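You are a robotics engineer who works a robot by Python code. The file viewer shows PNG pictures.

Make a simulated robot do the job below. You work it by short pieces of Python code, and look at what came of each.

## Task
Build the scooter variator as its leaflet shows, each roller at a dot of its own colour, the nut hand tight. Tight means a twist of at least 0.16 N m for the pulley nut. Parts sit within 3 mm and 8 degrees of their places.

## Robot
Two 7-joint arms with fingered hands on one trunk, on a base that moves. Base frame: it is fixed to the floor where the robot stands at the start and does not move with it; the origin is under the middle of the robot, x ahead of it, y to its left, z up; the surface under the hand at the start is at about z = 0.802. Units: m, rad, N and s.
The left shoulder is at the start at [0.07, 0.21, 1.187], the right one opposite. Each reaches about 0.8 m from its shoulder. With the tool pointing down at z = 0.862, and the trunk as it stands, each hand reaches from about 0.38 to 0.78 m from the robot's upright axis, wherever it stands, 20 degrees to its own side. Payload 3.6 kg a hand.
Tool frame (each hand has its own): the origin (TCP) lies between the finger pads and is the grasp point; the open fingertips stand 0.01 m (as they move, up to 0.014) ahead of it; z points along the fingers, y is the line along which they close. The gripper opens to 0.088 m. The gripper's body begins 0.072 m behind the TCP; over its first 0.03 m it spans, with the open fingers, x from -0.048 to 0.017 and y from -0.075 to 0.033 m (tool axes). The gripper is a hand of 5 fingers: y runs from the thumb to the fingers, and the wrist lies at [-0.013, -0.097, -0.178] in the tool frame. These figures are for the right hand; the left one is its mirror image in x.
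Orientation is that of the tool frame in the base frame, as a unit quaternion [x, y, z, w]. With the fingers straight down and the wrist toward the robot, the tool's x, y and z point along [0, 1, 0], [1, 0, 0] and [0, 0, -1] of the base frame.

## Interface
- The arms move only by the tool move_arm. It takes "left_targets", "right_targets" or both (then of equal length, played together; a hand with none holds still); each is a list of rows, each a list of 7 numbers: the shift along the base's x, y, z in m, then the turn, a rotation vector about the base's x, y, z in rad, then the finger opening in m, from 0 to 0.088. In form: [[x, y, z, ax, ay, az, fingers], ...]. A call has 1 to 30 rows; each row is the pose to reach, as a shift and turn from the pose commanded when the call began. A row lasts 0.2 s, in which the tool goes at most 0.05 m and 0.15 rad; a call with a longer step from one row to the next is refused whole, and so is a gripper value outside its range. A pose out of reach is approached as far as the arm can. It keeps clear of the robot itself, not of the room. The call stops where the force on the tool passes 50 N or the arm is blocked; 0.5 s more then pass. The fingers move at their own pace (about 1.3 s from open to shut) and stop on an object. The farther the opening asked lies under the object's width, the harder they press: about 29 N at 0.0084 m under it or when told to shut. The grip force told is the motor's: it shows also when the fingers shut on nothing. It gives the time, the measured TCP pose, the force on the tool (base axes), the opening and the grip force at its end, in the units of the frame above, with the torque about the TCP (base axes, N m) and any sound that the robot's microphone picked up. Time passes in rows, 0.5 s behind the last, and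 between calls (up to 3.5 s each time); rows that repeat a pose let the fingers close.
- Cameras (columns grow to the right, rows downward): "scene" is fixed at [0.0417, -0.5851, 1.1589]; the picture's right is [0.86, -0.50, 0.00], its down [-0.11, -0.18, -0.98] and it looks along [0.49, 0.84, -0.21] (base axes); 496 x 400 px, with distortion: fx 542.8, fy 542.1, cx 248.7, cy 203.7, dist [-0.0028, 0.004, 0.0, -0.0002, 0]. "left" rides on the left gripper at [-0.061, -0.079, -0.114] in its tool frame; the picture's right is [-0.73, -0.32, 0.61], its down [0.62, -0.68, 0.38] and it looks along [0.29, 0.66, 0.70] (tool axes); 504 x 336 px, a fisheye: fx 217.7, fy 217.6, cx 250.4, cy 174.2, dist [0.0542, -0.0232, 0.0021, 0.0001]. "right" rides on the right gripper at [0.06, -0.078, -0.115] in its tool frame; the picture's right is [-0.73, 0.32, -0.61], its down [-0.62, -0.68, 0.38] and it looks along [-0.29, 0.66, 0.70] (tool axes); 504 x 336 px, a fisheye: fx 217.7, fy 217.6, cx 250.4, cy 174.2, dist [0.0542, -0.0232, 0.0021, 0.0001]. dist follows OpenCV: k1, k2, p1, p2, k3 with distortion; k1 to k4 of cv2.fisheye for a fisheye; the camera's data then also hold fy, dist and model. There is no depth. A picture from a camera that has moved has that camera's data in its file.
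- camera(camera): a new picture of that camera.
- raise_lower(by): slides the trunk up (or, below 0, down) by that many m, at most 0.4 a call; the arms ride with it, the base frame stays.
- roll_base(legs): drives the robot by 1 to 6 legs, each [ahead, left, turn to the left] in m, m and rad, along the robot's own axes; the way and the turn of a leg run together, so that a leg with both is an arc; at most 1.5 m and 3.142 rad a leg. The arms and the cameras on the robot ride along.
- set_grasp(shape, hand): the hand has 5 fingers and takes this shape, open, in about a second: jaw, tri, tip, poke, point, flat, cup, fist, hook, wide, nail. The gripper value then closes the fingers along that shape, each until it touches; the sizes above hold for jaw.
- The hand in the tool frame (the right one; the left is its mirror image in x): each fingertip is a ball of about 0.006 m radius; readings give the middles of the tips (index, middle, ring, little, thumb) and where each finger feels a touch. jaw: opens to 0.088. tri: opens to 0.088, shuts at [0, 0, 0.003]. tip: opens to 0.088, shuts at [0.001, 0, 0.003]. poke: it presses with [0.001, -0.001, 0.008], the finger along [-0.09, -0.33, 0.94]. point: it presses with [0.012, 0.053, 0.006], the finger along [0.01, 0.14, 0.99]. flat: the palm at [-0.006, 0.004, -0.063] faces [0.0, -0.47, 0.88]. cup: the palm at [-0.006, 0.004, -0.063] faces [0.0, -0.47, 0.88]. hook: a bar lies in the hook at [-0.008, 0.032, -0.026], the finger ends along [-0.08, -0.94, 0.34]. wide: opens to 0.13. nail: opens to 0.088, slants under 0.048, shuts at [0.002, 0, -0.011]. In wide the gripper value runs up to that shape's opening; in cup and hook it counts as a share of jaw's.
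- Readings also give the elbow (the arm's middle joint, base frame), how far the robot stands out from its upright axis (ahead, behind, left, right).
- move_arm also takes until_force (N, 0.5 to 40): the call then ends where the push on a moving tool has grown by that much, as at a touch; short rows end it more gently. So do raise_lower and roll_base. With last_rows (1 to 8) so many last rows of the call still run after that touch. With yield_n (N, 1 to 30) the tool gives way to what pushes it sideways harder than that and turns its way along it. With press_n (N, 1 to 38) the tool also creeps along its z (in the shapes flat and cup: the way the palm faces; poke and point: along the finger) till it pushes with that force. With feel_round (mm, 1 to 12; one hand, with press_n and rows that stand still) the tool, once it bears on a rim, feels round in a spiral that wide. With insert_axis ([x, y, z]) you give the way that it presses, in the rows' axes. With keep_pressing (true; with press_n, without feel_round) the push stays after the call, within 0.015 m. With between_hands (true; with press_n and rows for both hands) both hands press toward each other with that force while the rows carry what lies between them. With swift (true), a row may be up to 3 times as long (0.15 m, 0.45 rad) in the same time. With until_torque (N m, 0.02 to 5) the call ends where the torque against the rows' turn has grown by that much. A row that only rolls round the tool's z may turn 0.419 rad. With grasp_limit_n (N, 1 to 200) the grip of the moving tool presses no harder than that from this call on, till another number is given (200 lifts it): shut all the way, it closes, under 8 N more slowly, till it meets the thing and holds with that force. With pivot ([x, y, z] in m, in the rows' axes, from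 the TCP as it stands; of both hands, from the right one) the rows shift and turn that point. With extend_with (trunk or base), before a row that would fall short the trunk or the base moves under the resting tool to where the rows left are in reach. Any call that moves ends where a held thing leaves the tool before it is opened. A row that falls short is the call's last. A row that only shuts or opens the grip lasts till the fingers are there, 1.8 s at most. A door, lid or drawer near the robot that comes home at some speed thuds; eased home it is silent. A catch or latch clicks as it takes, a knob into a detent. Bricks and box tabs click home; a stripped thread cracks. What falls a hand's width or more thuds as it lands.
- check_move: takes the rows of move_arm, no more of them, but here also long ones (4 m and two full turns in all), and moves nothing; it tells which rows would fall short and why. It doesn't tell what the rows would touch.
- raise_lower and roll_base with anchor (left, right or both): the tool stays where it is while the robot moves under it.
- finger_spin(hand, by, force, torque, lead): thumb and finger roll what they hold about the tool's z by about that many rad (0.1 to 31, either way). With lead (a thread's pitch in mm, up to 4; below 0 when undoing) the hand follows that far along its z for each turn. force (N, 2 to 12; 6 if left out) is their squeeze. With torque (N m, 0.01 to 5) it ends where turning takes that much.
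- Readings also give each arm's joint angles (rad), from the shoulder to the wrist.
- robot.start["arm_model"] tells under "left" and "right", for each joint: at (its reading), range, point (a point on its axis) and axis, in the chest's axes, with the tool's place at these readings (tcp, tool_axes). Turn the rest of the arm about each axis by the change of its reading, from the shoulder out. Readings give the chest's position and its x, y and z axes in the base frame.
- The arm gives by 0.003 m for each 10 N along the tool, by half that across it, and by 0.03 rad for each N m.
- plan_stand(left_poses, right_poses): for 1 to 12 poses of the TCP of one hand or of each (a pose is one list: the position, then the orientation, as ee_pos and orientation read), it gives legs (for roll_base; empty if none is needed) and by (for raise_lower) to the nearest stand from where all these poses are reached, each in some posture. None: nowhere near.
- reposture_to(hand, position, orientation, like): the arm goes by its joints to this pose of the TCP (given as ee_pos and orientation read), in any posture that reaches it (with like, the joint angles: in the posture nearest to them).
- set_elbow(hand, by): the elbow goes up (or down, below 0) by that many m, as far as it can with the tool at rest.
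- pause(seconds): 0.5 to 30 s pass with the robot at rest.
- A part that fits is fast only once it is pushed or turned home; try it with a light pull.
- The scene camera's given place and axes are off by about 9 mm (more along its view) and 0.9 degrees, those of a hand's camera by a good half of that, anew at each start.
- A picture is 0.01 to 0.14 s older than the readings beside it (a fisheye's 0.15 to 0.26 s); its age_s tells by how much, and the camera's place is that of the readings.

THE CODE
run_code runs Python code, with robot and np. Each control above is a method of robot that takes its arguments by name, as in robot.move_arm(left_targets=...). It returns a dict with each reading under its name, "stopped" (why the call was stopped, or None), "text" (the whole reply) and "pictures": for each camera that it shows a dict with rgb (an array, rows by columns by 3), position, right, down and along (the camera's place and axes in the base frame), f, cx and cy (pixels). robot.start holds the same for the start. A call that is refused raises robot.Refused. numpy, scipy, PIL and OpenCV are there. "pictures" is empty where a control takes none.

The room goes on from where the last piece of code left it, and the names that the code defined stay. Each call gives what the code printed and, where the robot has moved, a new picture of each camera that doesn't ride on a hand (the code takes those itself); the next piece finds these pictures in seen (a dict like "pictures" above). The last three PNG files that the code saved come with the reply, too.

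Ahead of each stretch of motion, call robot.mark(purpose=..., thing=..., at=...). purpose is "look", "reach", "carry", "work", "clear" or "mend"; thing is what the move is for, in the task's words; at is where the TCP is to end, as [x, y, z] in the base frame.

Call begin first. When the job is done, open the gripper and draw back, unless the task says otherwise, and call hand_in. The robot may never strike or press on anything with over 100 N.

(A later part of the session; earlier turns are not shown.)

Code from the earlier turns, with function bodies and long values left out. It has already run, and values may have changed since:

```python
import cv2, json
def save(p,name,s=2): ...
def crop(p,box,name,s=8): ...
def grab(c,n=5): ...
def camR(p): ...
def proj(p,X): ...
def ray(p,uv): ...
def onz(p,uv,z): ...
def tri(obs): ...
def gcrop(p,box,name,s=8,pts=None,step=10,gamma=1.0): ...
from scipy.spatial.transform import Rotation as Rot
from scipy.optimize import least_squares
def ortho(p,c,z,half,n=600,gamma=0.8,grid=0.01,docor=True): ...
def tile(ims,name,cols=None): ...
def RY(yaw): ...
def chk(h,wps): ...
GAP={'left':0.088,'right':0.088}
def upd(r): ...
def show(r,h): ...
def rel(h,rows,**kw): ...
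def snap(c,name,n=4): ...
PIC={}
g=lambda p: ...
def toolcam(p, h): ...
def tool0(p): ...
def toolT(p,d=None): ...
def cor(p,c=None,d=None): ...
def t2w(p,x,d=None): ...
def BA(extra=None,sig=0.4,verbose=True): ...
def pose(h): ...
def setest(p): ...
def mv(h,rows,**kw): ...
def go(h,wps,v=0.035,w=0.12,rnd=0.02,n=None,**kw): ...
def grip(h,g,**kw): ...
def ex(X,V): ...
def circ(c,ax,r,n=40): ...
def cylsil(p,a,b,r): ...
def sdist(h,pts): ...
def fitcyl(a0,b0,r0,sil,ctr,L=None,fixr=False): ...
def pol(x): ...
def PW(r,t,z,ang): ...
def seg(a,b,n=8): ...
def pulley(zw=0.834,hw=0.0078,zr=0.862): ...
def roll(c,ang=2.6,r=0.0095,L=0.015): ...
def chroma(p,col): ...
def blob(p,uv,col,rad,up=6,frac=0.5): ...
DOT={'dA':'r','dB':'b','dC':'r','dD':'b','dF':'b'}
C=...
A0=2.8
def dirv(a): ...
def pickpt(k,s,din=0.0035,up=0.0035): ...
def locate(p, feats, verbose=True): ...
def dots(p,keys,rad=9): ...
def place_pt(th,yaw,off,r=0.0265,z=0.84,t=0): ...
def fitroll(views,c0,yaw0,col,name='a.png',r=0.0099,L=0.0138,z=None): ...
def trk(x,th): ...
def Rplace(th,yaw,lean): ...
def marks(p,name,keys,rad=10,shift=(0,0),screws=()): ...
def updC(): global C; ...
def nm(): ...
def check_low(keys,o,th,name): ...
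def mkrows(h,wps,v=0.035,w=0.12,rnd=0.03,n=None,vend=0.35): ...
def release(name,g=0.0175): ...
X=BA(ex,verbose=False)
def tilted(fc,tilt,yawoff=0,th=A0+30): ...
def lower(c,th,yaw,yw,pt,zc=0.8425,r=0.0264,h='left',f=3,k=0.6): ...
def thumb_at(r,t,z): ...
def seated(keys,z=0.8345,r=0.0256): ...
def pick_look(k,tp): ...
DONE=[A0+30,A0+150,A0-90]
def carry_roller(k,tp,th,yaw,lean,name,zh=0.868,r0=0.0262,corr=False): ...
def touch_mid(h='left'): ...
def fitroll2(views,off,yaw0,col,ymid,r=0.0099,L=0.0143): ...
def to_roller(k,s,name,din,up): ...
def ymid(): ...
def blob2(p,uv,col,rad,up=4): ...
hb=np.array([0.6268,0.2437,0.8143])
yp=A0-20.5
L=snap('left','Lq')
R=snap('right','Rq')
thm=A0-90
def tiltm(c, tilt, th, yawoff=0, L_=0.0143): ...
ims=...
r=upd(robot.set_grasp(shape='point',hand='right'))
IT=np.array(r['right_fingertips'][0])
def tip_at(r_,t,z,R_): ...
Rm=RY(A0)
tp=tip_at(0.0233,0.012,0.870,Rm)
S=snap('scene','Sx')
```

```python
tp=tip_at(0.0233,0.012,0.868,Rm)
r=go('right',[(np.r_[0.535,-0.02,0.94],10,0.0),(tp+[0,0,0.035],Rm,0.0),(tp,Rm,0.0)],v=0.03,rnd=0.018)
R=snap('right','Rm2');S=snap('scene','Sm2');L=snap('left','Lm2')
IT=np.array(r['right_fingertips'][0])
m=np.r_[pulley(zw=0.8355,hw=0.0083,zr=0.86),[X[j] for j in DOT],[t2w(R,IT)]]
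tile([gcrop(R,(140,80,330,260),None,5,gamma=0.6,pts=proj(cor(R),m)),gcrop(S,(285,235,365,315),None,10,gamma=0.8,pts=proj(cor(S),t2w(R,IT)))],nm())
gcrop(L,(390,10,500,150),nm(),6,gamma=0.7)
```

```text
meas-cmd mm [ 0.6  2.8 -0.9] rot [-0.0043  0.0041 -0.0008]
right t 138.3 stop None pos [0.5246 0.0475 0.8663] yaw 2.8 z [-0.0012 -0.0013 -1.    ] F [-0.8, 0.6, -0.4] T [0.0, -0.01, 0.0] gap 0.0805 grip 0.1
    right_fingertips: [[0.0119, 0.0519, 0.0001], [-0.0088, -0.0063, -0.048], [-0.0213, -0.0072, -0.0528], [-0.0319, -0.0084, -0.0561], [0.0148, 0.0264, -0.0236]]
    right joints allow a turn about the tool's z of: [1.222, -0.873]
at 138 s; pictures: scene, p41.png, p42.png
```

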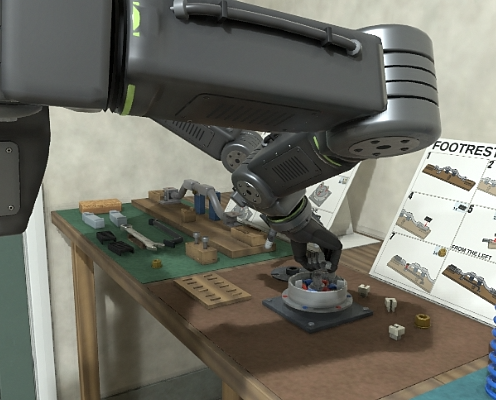

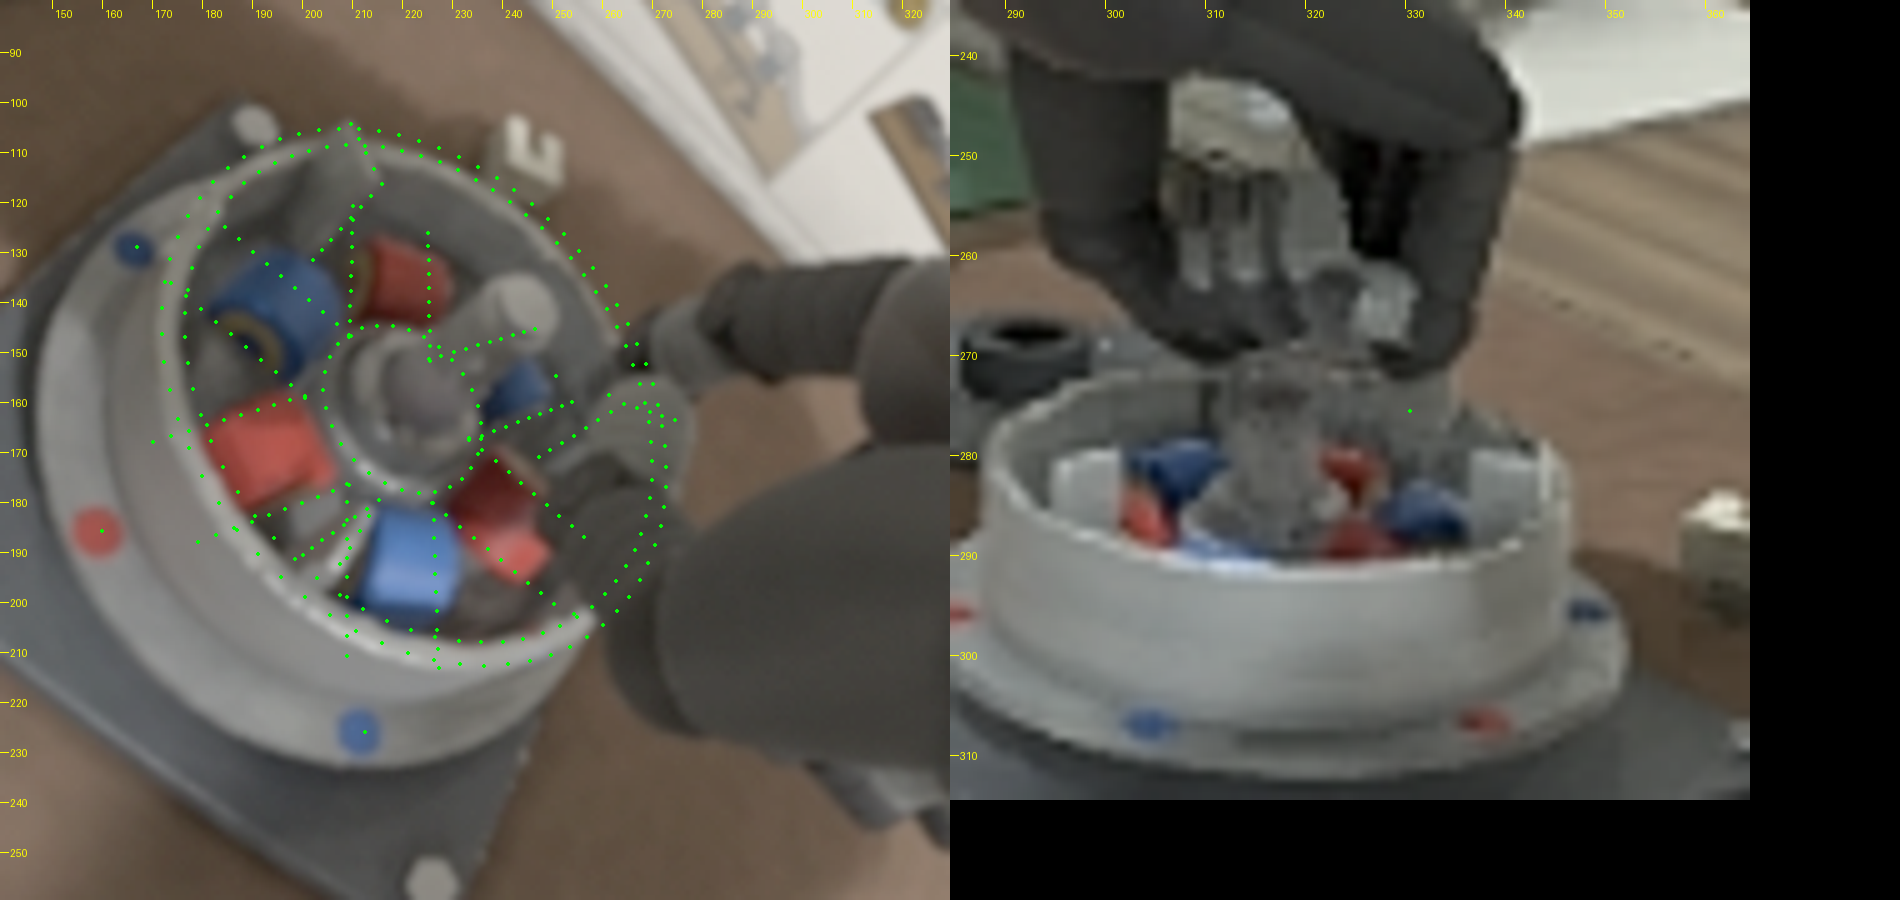

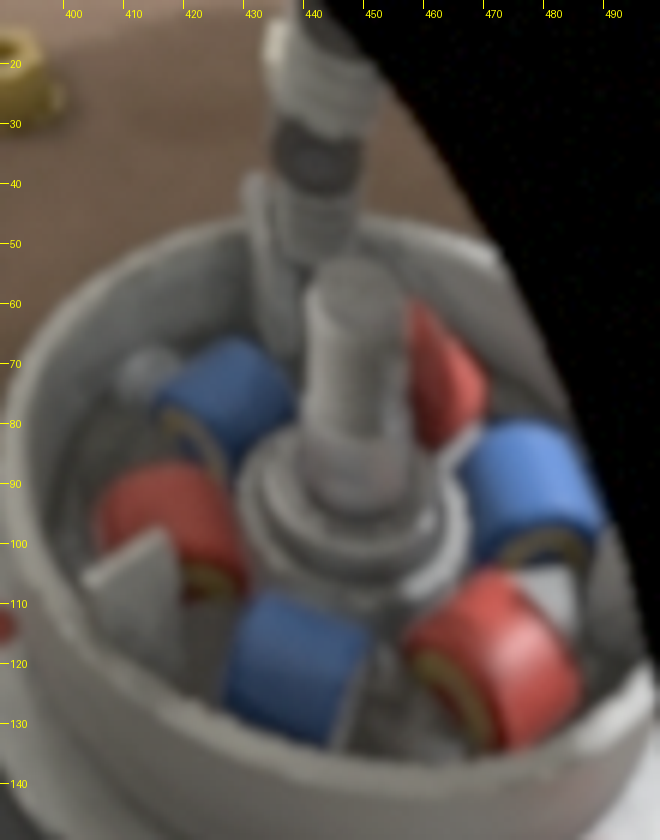

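```python
locate(R,dots(R,['dA','dB','dF'],9)+[(X['s1'],(226,256.3)),(X['s4'],(190.5,104.5))]); setest(R)
IT=np.array([0.012,0.052,0.0001]); print('tip',trk(t2w(R,IT),thm))
P_,R_=pose('right')
way=[(0.0232,0.0115,0.8655),(0.0232,0.0118,0.859),(0.0232,0.012,0.853),(0.0232,0.0122,0.848),(0.0233,0.012,0.8445),(0.0235,0.0108,0.843),(0.0237,0.0093,0.8427),(0.0238,0.008,0.8426),(0.0238,0.0079,0.8426)]
rows=[list(PW(a,t,z,thm)-R_.apply(IT)-P_)+[0,0,0,0.0] for a,t,z in way]
r=mv('right',rows,until_force=5)
R=snap('right','Rm2');S=snap('scene','Sm2');L=snap('left','Lm2')
locate(R,dots(R,['dA','dB','dF'],9)); print('tip',trk(t2w(R,IT),thm))
tile([gcrop(R,(200,120,300,220),None,6,gamma=0.6),gcrop(S,(300,255,350,305),None,12,gamma=0.7),gcrop(L,(415,30,490,105),None,8,gamma=0.7)],nm())
```

```text
locate d [ 0.0001 -0.0004  0.001   0.0001  0.     -0.0006] res [ 0.  -0.1  0.2 -0.1 -0.2 -0.1 -0.1  0.4  0.1  0. ] tcp [0.5248 0.0483 0.867 ]
tip [ 22.3   9.2 866.7]
right t 140.4 stop None pos [0.522  0.0472 0.8421] yaw 2.8 z [-0.0042 -0.0015 -1.    ] F [-0.1, -0.6, 0.3] T [-0.01, -0.01, -0.03] gap 0.0805 grip 0.1
    right_fingertips: [[0.0119, 0.0519, 0.0001], [-0.0088, -0.0063, -0.048], [-0.0213, -0.0072, -0.0528], [-0.0319, -0.0084, -0.0561], [0.0148, 0.0264, -0.0236]]
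    right joints allow a turn about the tool's z of: [1.222, -0.873]
locate d [ 0.0013  0.0002 -0.0001 -0.0001  0.0001 -0.0003] res [ 0.1 -0.1 -0.1 -0.1 -0.   0.1] tcp [0.5236 0.0462 0.842 ]
tip [ 24.2   7.8 841.7]
at 140 s; pictures: scene, p43.png
```

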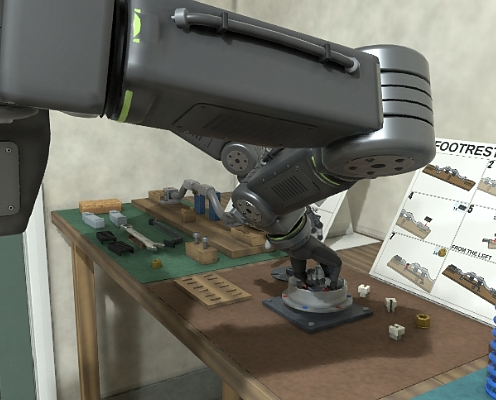

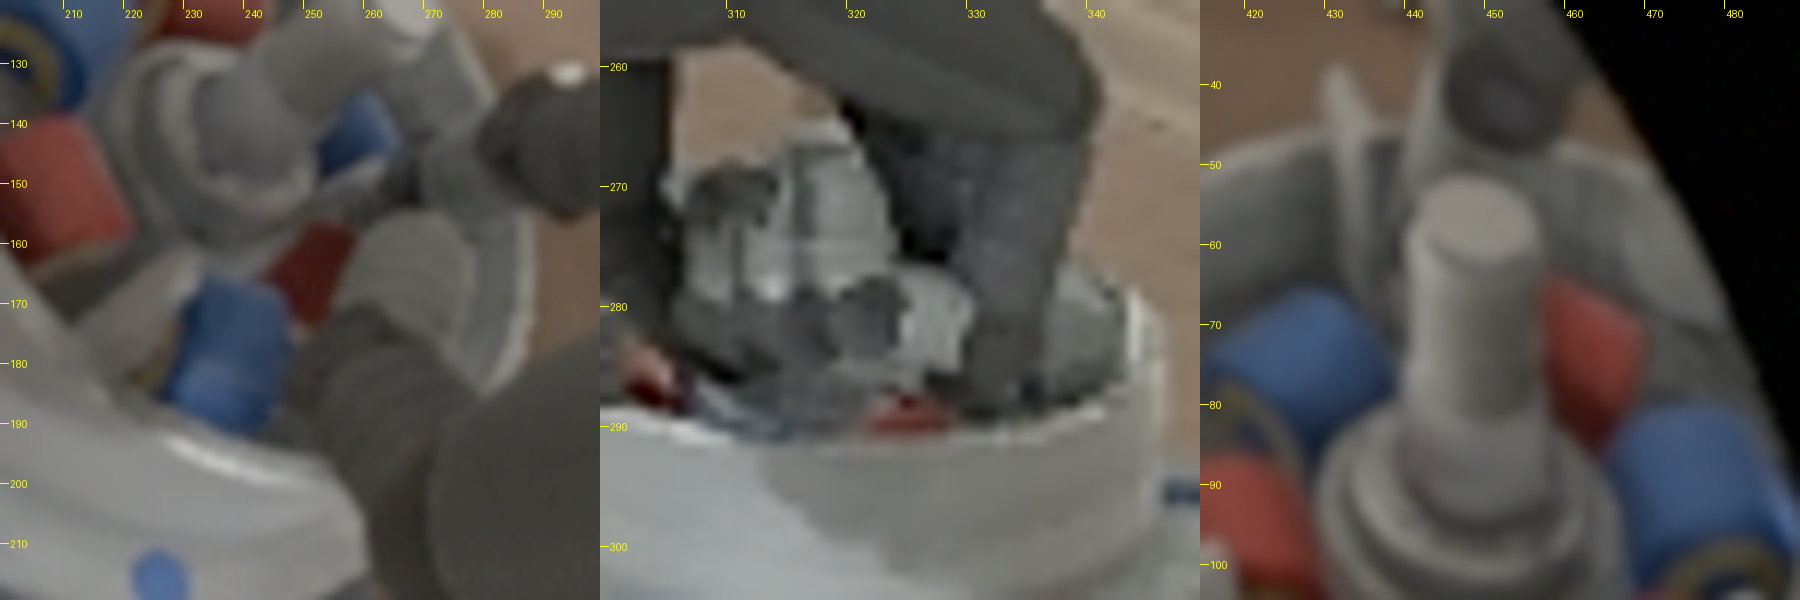

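```python
setest(R); P_,R_=pose('right')
way=[(0.0238,0.0095,0.8422),(0.0235,0.0115,0.8425),(0.0233,0.0125,0.8435),(0.0232,0.0127,0.847),(0.023,0.0127,0.855),(0.023,0.0127,0.867),(0.023,0.0127,0.882),(0.023,0.0127,0.892),(0.023,0.0127,0.8925)]
rows=[list(PW(a,t,z,thm)-R_.apply(IT)-P_)+[0,0,0,0.0] for a,t,z in way]
r=mv('right',rows)
R=snap('right','Rm3');S=snap('scene','Sm3');L=snap('left','Lm3')
locate(R,dots(R,['dA','dB','dF'],9)); locate(L,dots(L,['dA','dF'],8)+[(X['s3'],(484.4,205.2)),(X['s4'],(365.6,145.6))])
tile([gcrop(R,(150,120,270,240),None,6,gamma=0.6,pts=proj(cor(R),seated(DONE))),gcrop(L,(390,45,500,150),None,6,gamma=0.7,pts=proj(cor(L),seated(DONE))),gcrop(S,(295,265,345,305),None,11,gamma=0.7)],nm())
```

```text
meas-cmd mm [-1.5  0.6  1.2] rot [ 0.0001  0.0004 -0.0009]
right t 142.8 stop None pos [0.528  0.0478 0.8932] yaw 2.8 z [-0.0039 -0.0016 -1.    ] F [-0.7, -0.2, -0.4] T [-0.04, 0.03, -0.01] gap 0.0805 grip 0.2
    right_fingertips: [[0.0119, 0.0519, 0.0001], [-0.0088, -0.0063, -0.048], [-0.0213, -0.0072, -0.0528], [-0.0319, -0.0084, -0.0561], [0.0148, 0.0264, -0.0236]]
    right joints allow a turn about the tool's z of: [1.222, -0.873]
locate d [ 0.001  -0.0007 -0.0004 -0.0006 -0.0002 -0.0001] res [ 0.2 -0.1 -0.  -0.2  0.   0.4] tcp [0.5277 0.0474 0.8935]
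locate d [ 0.0002 -0.0001  0.0007 -0.0005 -0.0003  0.0008] res [-0.1  0.4  0.1  0.6  0.6 -0.8 -0.5 -0.4] tcp [0.6255 0.2434 0.8634]
at 143 s; pictures: scene
```

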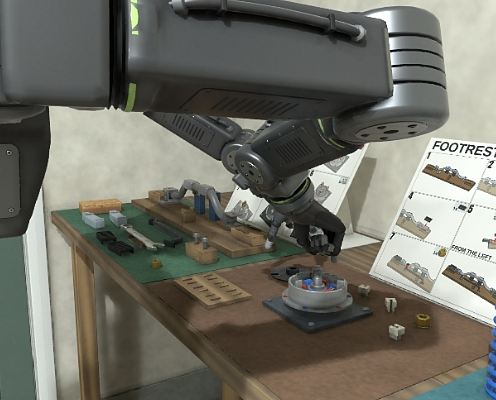

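View /workdir/runs/start0/p44.png

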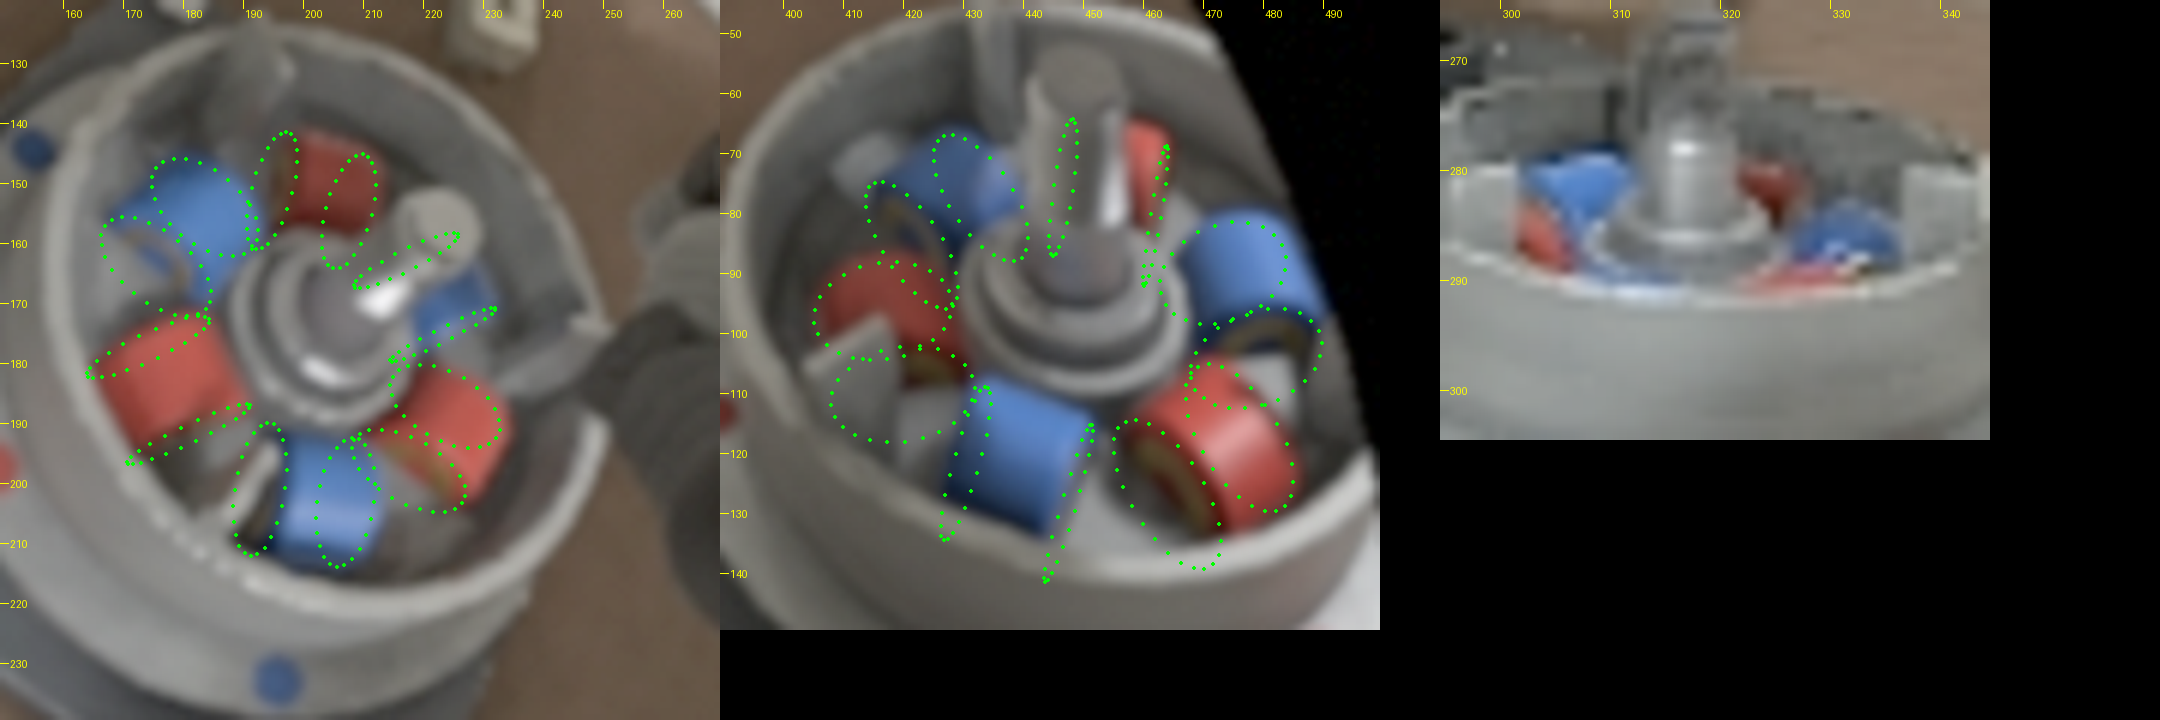

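```python
Lsave=L
setest(R); P_,R_=pose('right')
robot.mark(purpose='clear',thing='red roller',at=[0.61,-0.10,0.93])
r=go('right',[([0.54,0.02,0.925],6,0.0),([0.61,-0.10,0.93],25,0.0)],v=0.03,rnd=0.015)
hb=np.array([0.6269,0.2444,0.8143]); setest(PIC['Lq'])
tp=hb+0.001*dirv(yp); tp[2]=0.8125
robot.mark(purpose='reach',thing='ramp plate',at=[tp[0],tp[1],0.8142])
r=go('left',[(tp+[0,0,0.025],yp,0.046),(tp+[0,0,0.008],yp,0.042)],v=0.012,n=5)
r=go('left',[(tp,yp,0.042)],n=4,until_force=2)
L=snap('left','Lq2');S=snap('scene','Sq2')
locate(L,dots(L,['dA','dF'],8))
mh=np.r_[circ(hb,[0,0,1],0.0135,30),circ(hb-[0,0,0.0098],[0,0,1],0.0428,60)]
tile([gcrop(L,(200,150,330,280),None,6,gamma=0.6,pts=proj(cor(L),mh)),gcrop(S,(265,240,325,290),None,14,gamma=0.7,step=5)],nm())
P_,R_=toolT(L); print(R_.T@(hb-P_))
```

```text
meas-cmd mm [ 0.4 -0.1 -1.2] rot [ 0.0057 -0.006  -0.0016]
right t 145.7 stop None pos [ 0.6101 -0.1     0.9296] yaw 25.0 z [ 0.0018  0.0017 -1.    ] F [0.7, -0.3, -0.1] T [-0.02, 0.01, -0.01] gap 0.0805 grip 0.1
    right_fingertips: [[0.0119, 0.0519, 0.0001], [-0.0088, -0.0063, -0.048], [-0.0213, -0.0072, -0.0528], [-0.0319, -0.0084, -0.0561], [0.0148, 0.0264, -0.0236]]
    right joints allow a turn about the tool's z of: [1.745, -1.396]
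   meas-cmd mm [-1.4 -1.  -0.1] rot [ 0.004  -0.002  -0.0049]
left t 147.4 stop None pos [0.6274 0.2438 0.8205] yaw -17.8 z [ 0.0006  0.0012 -1.    ] F [0.2, -0.3, 0.8] T [0.01, -0.02, -0.02] gap 0.0418 grip 0.1
    left_fingertips: [[-0.0072, 0.0269, 0.0035], [0.0073, 0.0268, 0.0036], [0.0211, -0.0068, -0.0469], [0.031, -0.0069, -0.0516], [-0.0007, -0.0273, 0.0031]]
    left joints allow a turn about the tool's z of: [0.0, 0.0]
left t 149.1 stop stopped in row 4 (left hand): the force on the tool changed by as much as was asked; the commanded pose now lies on the row's line, as far along as the tool got pos [0.6279 0.245  0.8152] yaw -18.0 z [ 0.0004  0.0028 -1.    ] F [-0.4, 0.6, 0.2] T [0.02, -0.02, 0.0] gap 0.0417 grip 0.0
    left_fingertips: [[-0.0077, 0.027, 0.0044], [0.0073, 0.0269, 0.0036], [0.0211, -0.0068, -0.0469], [0.031, -0.0069, -0.0516], [-0.0008, -0.028, 0.0029]]
    left_touch: [-, [0.0118, 0.0256, 0.0102], -, -, -]
    left joints allow a turn about the tool's z of: [0.0, 0.0]
    stopped in row 4 (left hand): the force on the tool changed by as much as was asked; the commanded pose now lies on the row's line, as far along as the tool got
locate d [ 0.      0.002   0.0038 -0.0023  0.0023  0.0005] res [ 6.8 -1.8 -1.1  2.1] tcp [0.6274 0.2452 0.8187]
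[-0.001  -0.0002  0.0044]
at 149 s; pictures: scene, p45.png
```

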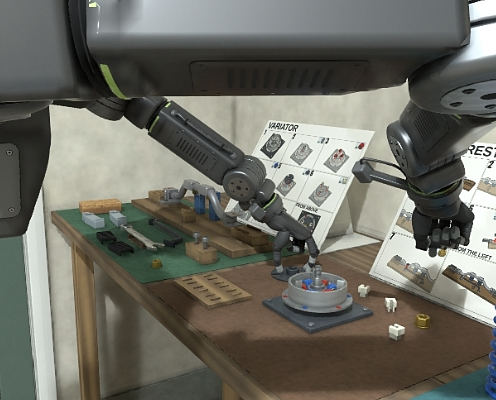

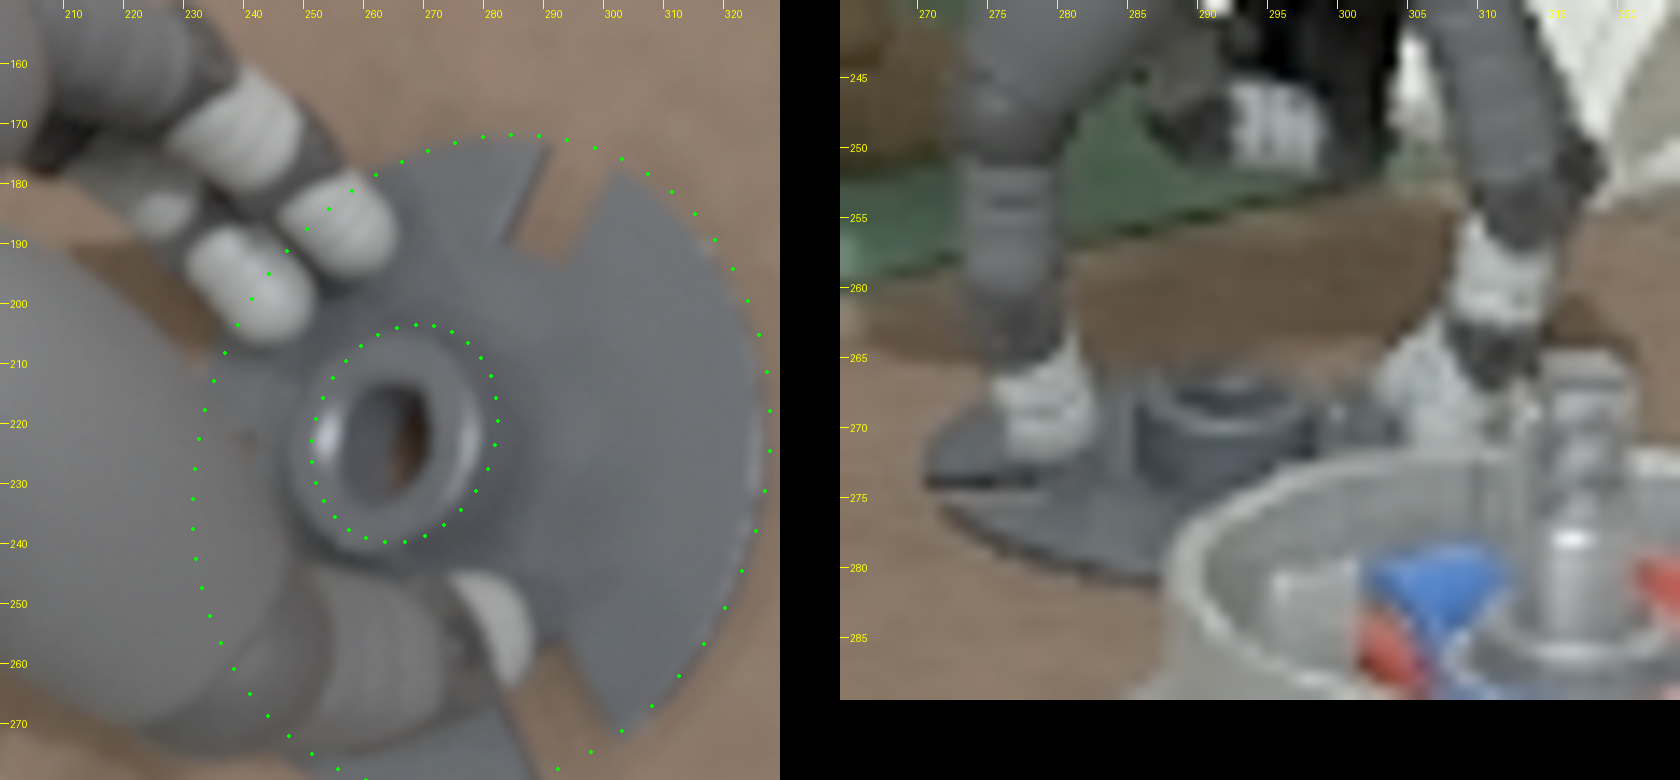

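```python
L['d']=np.zeros(6); P_,R_=toolT(L); print(P_,R_.T@(hb-P_))
r=grip('left',0.0,grasp_limit_n=10)
L=snap('left','Lq3');S=snap('scene','Sq3')
tile([gcrop(L,(200,150,330,280),None,6,gamma=0.6,pts=proj(cor(L),mh)),gcrop(S,(265,240,325,290),None,14,gamma=0.7,step=5)],nm())
```

```text
[0.6274 0.2432 0.8149] [ 0.001  -0.0008  0.0006]
   meas-cmd mm [-0.3  0.2  0.3] rot [0. 0. 0.]
left t 150.1 stop None pos [0.6278 0.2451 0.8153] yaw -18.0 z [ 0.0004  0.0028 -1.    ] F [-0.8, 0.1, 0.8] T [0.01, 0.02, 0.02] gap 0.022 grip 0.0
    left_mean force: [-0.44, -0.12, 0.57]
    left_fingertips: [[-0.0069, 0.0178, 0.0036], [0.0073, 0.0136, 0.0044], [0.0211, -0.0068, -0.0469], [0.031, -0.0069, -0.0516], [0.0, -0.0218, 0.0034]]
    left_touch: [-, [0.0064, 0.0093, 0.0044], -, -, [-0.0016, -0.0212, 0.0071]]
    right_mean force: [-0.17, -0.23, -0.06]
    left joints allow a turn about the tool's z of: [0.0, 0.0]
at 150 s; pictures: scene, p46.png
```

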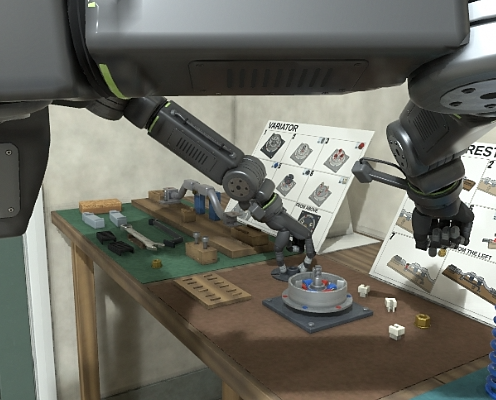

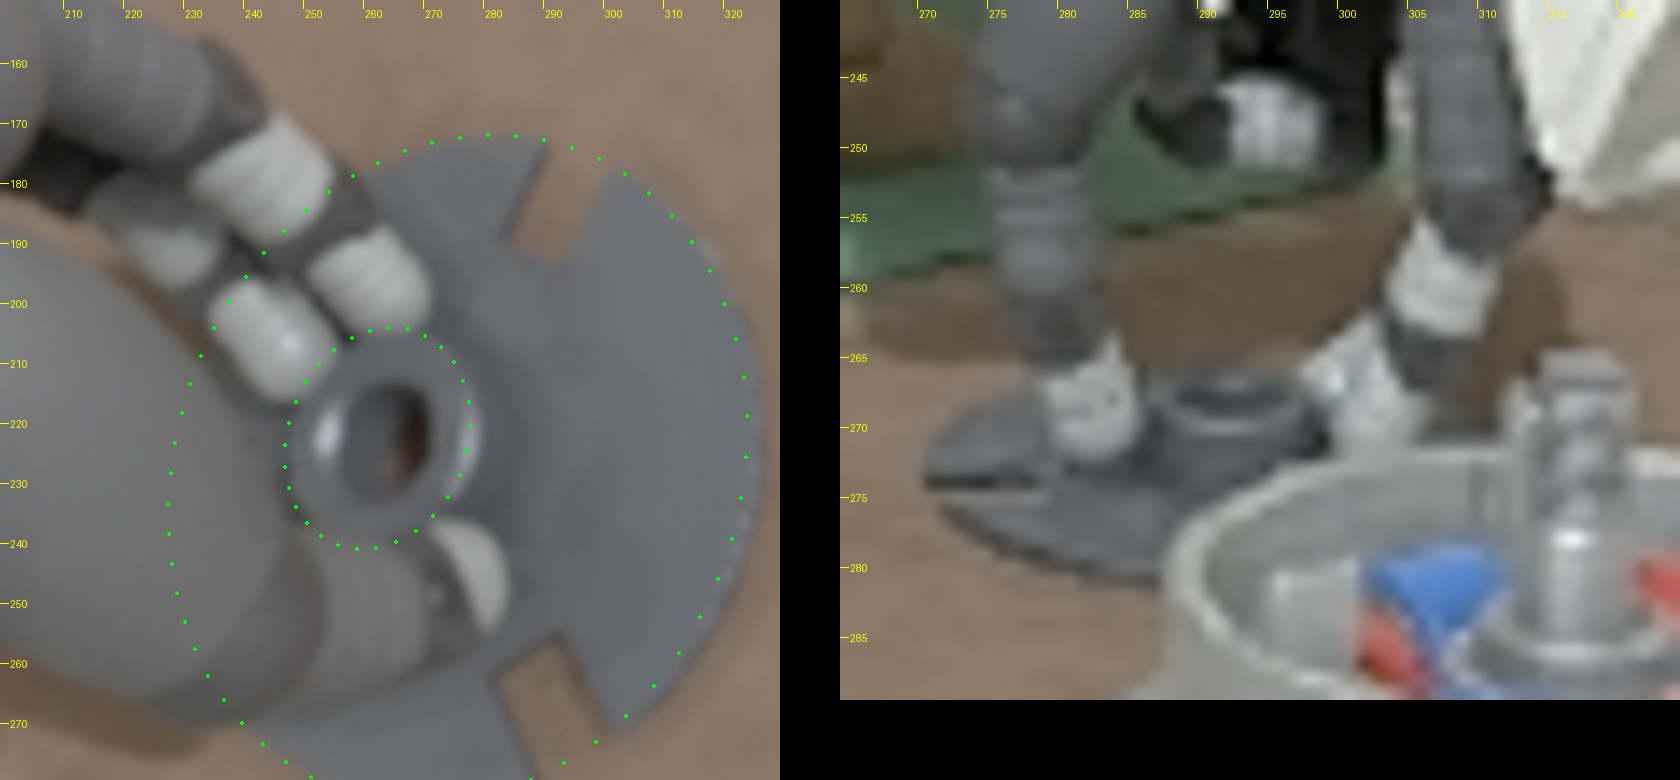

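```python
r=mv('left',[[0,0,0,0,0,0,0]]*2)
L=snap('left','Lq3');S=snap('scene','Sq3')
tile([gcrop(L,(200,150,330,280),None,6,gamma=0.6,pts=proj(cor(L),mh)),gcrop(S,(265,240,325,290),None,14,gamma=0.7,step=5)],nm())
```

```text
meas-cmd mm [-0.   0.1 -0.1] rot [ 0. -0.  0.]
left t 151.2 stop None pos [0.6278 0.2451 0.8153] yaw -18.0 z [ 0.0004  0.0028 -1.    ] F [0.3, 0.3, -0.8] T [0.04, 0.03, -0.06] gap 0.0188 grip 7.0
    left_mean force: [0.31, 0.45, 0.57]
    left_fingertips: [[-0.0066, 0.0139, 0.0032], [0.0064, 0.0131, 0.0034], [0.0202, -0.0072, -0.0519], [0.0298, -0.0061, -0.0572], [-0.0003, -0.0194, 0.0018]]
    left_touch: [[-0.0064, 0.0109, 0.0038], [0.0052, 0.0093, 0.0026], -, -, [-0.001, -0.0142, 0.0023]]
    right_mean force: [0.34, -0.02, 0.08]
    left joints allow a turn about the tool's z of: [0.0, 0.0]
at 151 s; pictures: scene, p47.png
```

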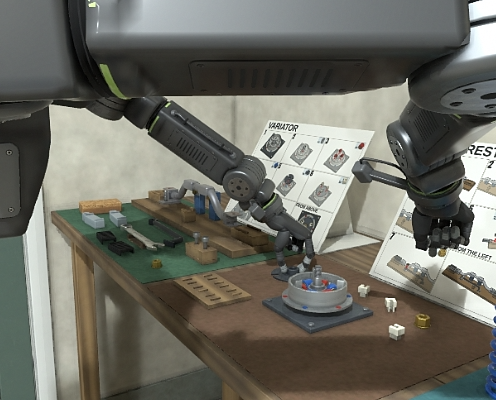

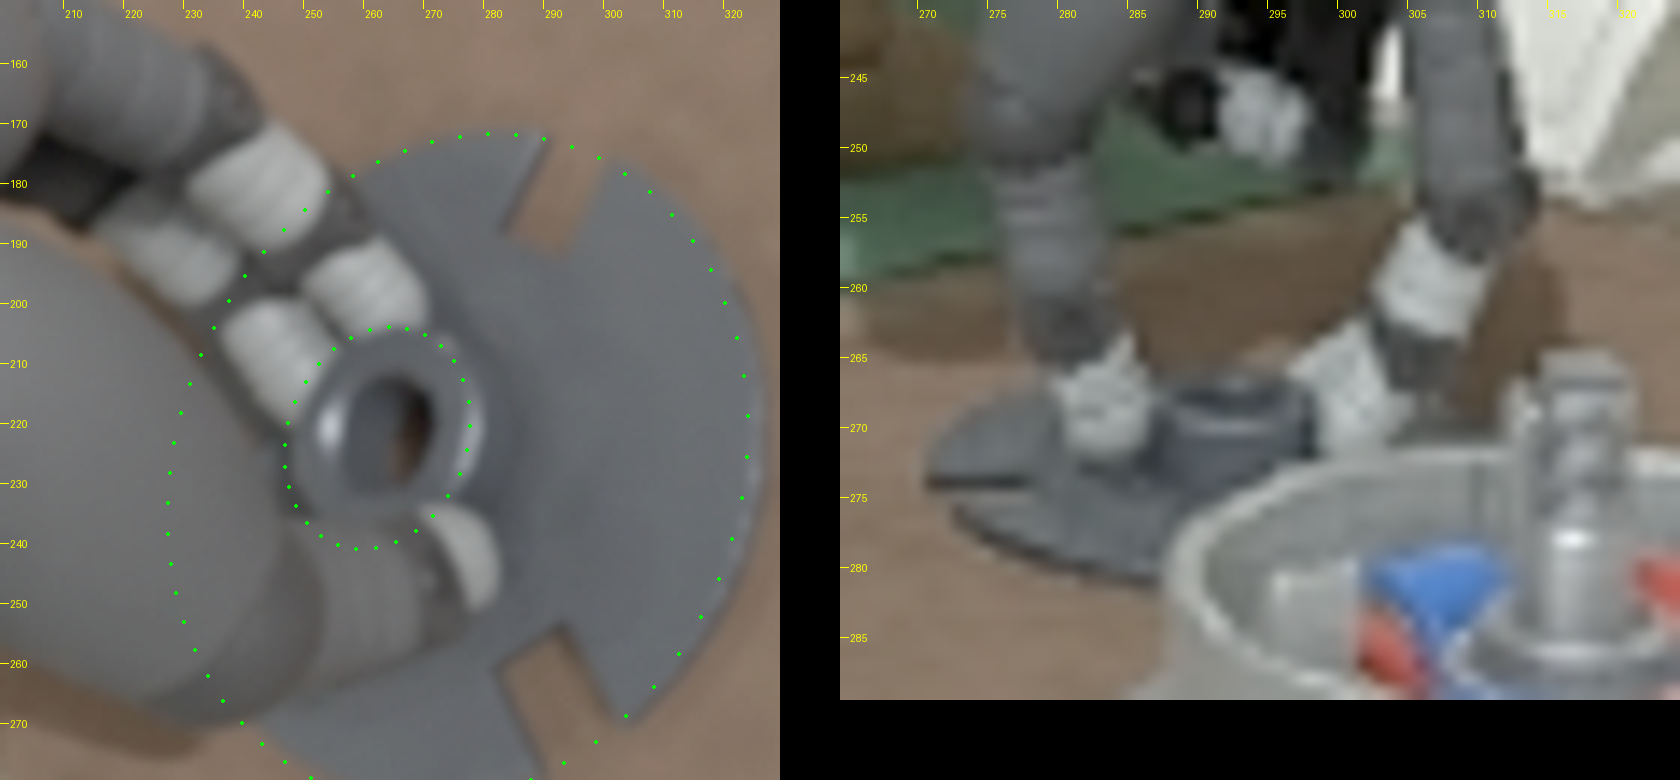

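```python
P_,R_=pose('left'); offp=np.array([-0.0007,-0.0012,0.001]); yf=-18.0+20.3
tp=np.r_[C+[0.0003,0],0.899]-RY(yf).apply(offp)*[1,1,0]
robot.mark(purpose='carry',thing='ramp plate',at=[tp[0],tp[1],0.859])
w=[(P_+[0,0,0.04],None),(np.r_[0.75*P_[:2]+0.25*tp[:2],0.905],-12),(np.r_[tp[:2],0.912],yf),(tp,yf)]
r=go('left',w,v=0.02,rnd=0.015)
L=snap('left','Lq4');S=snap('scene','Sq4');R=snap('right','Rq4')
gcrop(L,(190,130,400,336),nm(),6,gamma=0.6)
u,v=proj(cor(R),np.r_[C,0.87])[0].astype(int)
tile([gcrop(R,(max(0,u-65),max(0,v-65),u+65,v+65),None,7,gamma=0.6),gcrop(S,(280,235,360,315),None,11,gamma=0.7,step=5)],nm())
```

```text
meas-cmd mm [-1.9 -0.1 -0.3] rot [-0.0001  0.0028 -0.0005]
left t 154.6 stop None pos [0.5669 0.0853 0.8989] yaw 2.3 z [-0.0008 -0.     -1.    ] F [-1.0, -0.3, -0.9] T [-0.04, 0.02, -0.03] gap 0.0183 grip 10.0
    left_fingertips: [[-0.0077, 0.0144, 0.0031], [0.0073, 0.0117, 0.0032], [0.0214, -0.0042, -0.0547], [0.0314, -0.0055, -0.0591], [-0.0002, -0.0175, 0.0012]]
    left_touch: [[-0.0063, 0.0102, 0.0028], [0.0048, 0.0094, 0.003], -, -, [-0.0008, -0.014, 0.002]]
    left joints allow a turn about the tool's z of: [0.698, -1.396]
at 155 s; pictures: scene, p48.png, p49.png
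```

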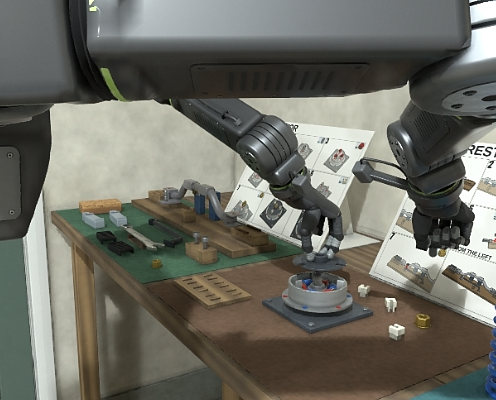

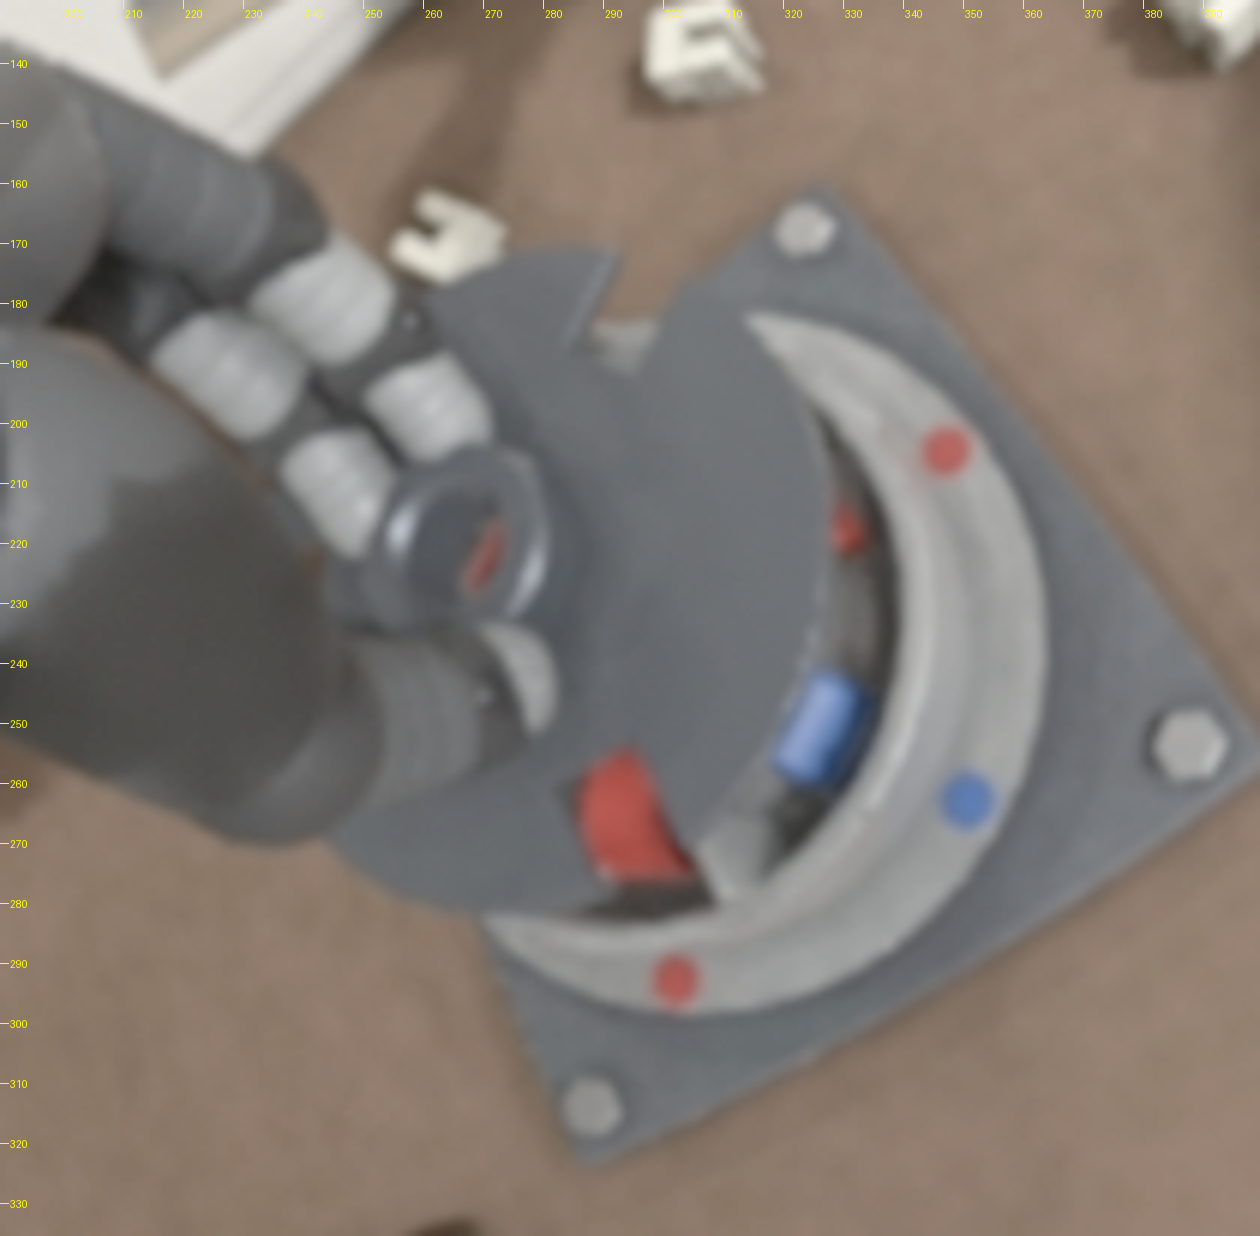

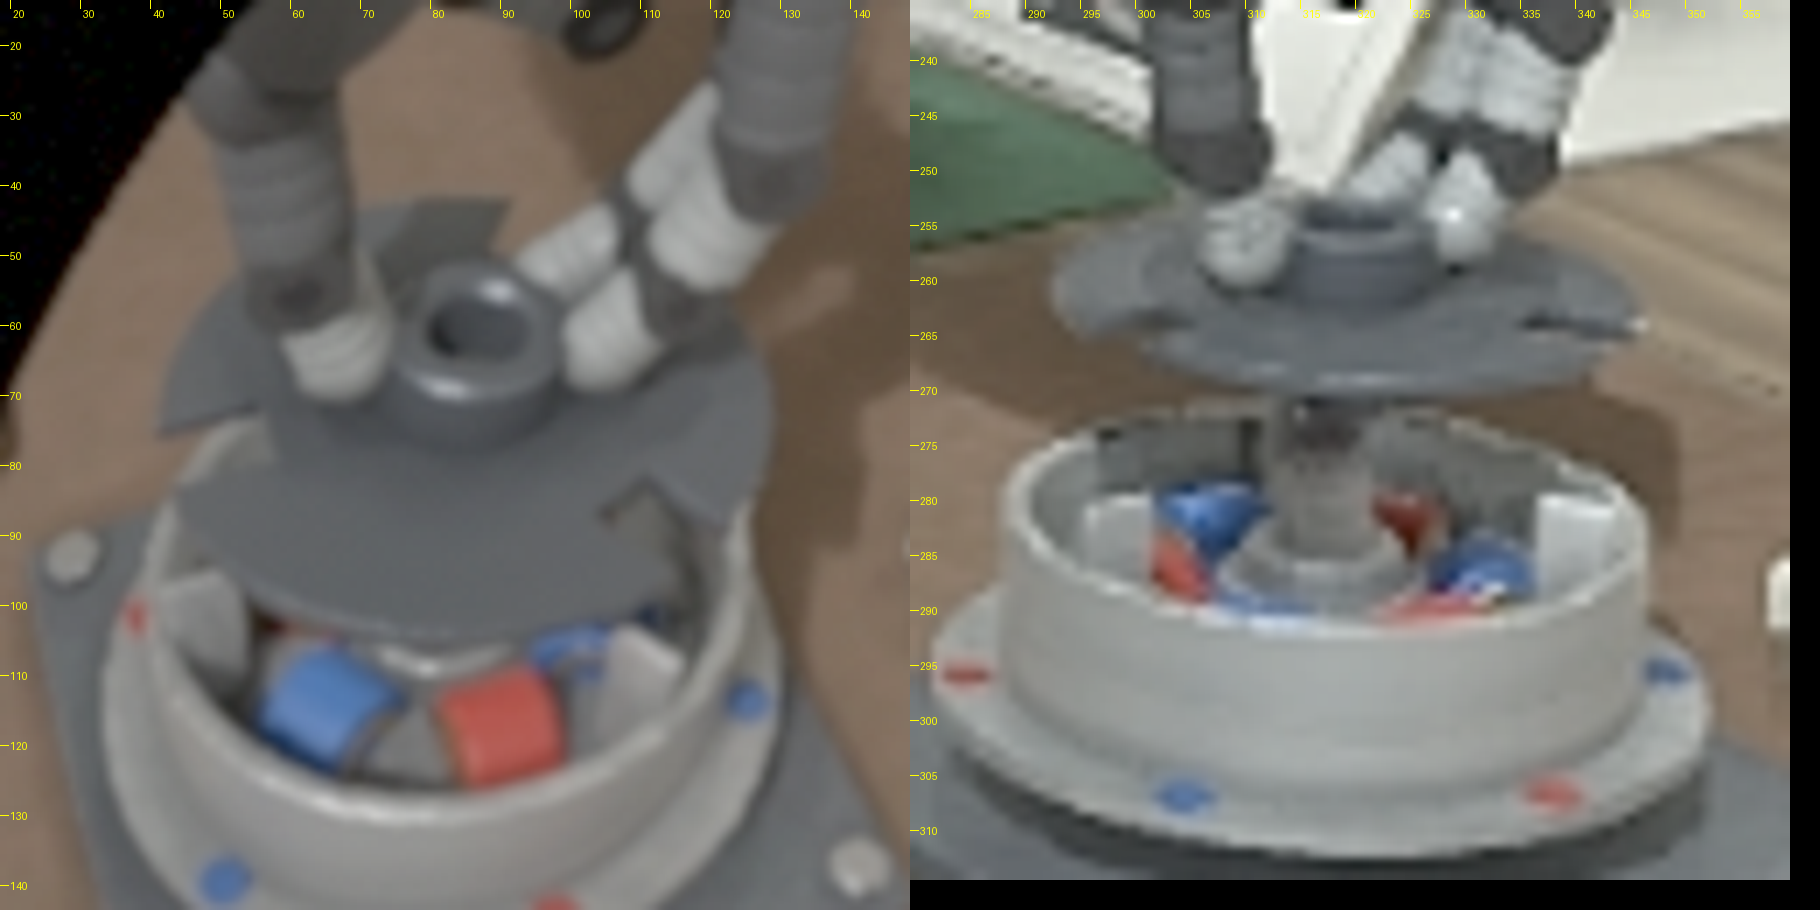

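```python
locate(L,dots(L,['dA','dB','dC'],9)+[(X['s1'],(388,253.6)),(X['s2'],(323.8,167.5)),(X['s3'],(288.2,313.7))])
locate(R,dots(R,['dB','dC','dD'],7)+[(X['s2'],(141.3,137.2)),(X['s3'],(28.8,93))])
def pl(a,r,t,z=0): a=np.radians(a); return np.array([r*np.cos(a)-t*np.sin(a),r*np.sin(a)+t*np.cos(a),z])
RO,RI,HW=0.0424,0.0287,0.0056
def plate_model():
    m=[circ([0,0,0],[0,0,1],0.0428,70),circ([0,0,0.0098],[0,0,1],0.0128,24),circ([0,0,0.0098],[0,0,1],0.007,16)]
    for a in (60,180,300): m+=[seg(pl(a,RI,s*HW),pl(a,RO,s*HW),5) for s in (-1,1)]
    return np.concatenate(m)
def fitplate(obs,c0,edge=()):
    def T(x,p): return x[:3]+Rot.from_rotvec(x[3:]).apply(p)
    def res(x):
        o=[]
        for p,pt,uv in obs: o+=list(proj(cor(p),T(x,pt))[0]-uv)
        for p,uvs in edge:
            h=cv2.convexHull(proj(cor(p),T(x,circ([0,0,0],[0,0,1],0.0428,120))).astype(np.float32)); o+=list(sdist(h,uvs))
        return np.array(o)
    J=lambda x:np.array([(res(x+e)-res(x-e))/(2*e.sum()) for e in np.diag([1e-4]*3+[2e-3]*3)]).T
    s=least_squares(res,np.r_[c0,0,0,np.radians(A0)],jac=J,x_scale=[1e-3]*3+[0.03]*3,loss='soft_l1',f_scale=0.6)
    print('res',np.round(s.fun,1)); Rp=Rot.from_rotvec(s.x[3:]); print('centre-C',1000*(s.x[:2]-C),'z',s.x[2],'normal',np.degrees(Rp.apply([0,0,1]))[:2],'yaw',Rp.as_euler('xyz',degrees=True)[2])
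    return s.x[:3],Rp
H=np.array([0,0,0.0098])
obs=[(R,pl(180,RO,-HW),(41,75.7)),(R,pl(180,RO,HW),(43.7,82.5)),(R,pl(180,RI,-HW),(55.3,72.3)),(R,pl(180,RI,HW),(58.3,79)),
(R,pl(300,RO,HW),(120,90.3)),(R,pl(300,RI,HW),(110.7,81)),(R,pl(300,RI,-HW),(103.7,87)),(R,pl(300,RO,-HW),(113.7,96.5)),(R,pl(60,RO,HW),(91.3,42)),(R,H,(86.8,60)),
(L,pl(300,RO,HW),(291.3,171)),(L,pl(300,RI,HW),(283.5,186.6)),(L,pl(300,RI,-HW),(295,191.5)),(L,pl(300,RO,-HW),(303.5,175.5)),(L,pl(180,RI,HW),(294,253.6)),(L,pl(180,RO,HW),(305,271)),(L,H,(265.3,220.6)),(S,H,(319.8,254))]
pc,Rp=fitplate(obs,np.r_[C,0.888],[(S,[(292.6,260),(320,269.3)]),(L,[(270,281.3),(250,274),(275,172.6)]),(R,[(128.6,72),(47,57),(80,103)])])
m=pc+Rp.apply(plate_model())
tile([gcrop(L,(220,160,340,290),None,5,gamma=0.6,pts=proj(cor(L),m)),gcrop(R,(30,30,140,115),None,6,gamma=0.6,pts=proj(cor(R),m)),gcrop(S,(285,240,350,290),None,9,gamma=0.7,pts=proj(cor(S),m))],nm())
print(X['shaft'],C)
```

```text
locate d [ 0.0007 -0.0007 -0.0012 -0.0002 -0.0001 -0.    ] res [ 0.1 -0.2 -0.1 -0.1  0.1 -0.  -0.3 -0.   0.2  0.2  0.1  0.1] tcp [0.5672 0.0834 0.897 ]
locate d [ 0.0001 -0.0001 -0.0001 -0.0004  0.     -0.0002] res [ 0.  -0.1  0.1 -0.1 -0.2 -0.1  0.1  0.3  0.   0.1] tcp [ 0.6106 -0.1012  0.9293]
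res [-0.2 -1.  -1.   0.9 -0.1 -1.2 -0.9  0.5  3.1 -1.1  1.2  0.4  0.4  0.6  1.9 -0.8  0.5  0.1  0.3  0.7  0.5  0.3  0.5  0.6  0.2  0.2 -0.3 -0.5  0.4
 -0.5 -1.8  0.  -0.9  0.4 -0.7  1.   0.4 -0.4  1.6  1.8  0.4  0.4 -0.4  1.5]
centre-C [-0.206  -2.9013] z 0.8865148748866066 normal [1.6005 1.2112] yaw 2.5371822456485007
[0.5668 0.0846 0.8765] [0.566  0.0845]
at 155 s; pictures: p50.png
```

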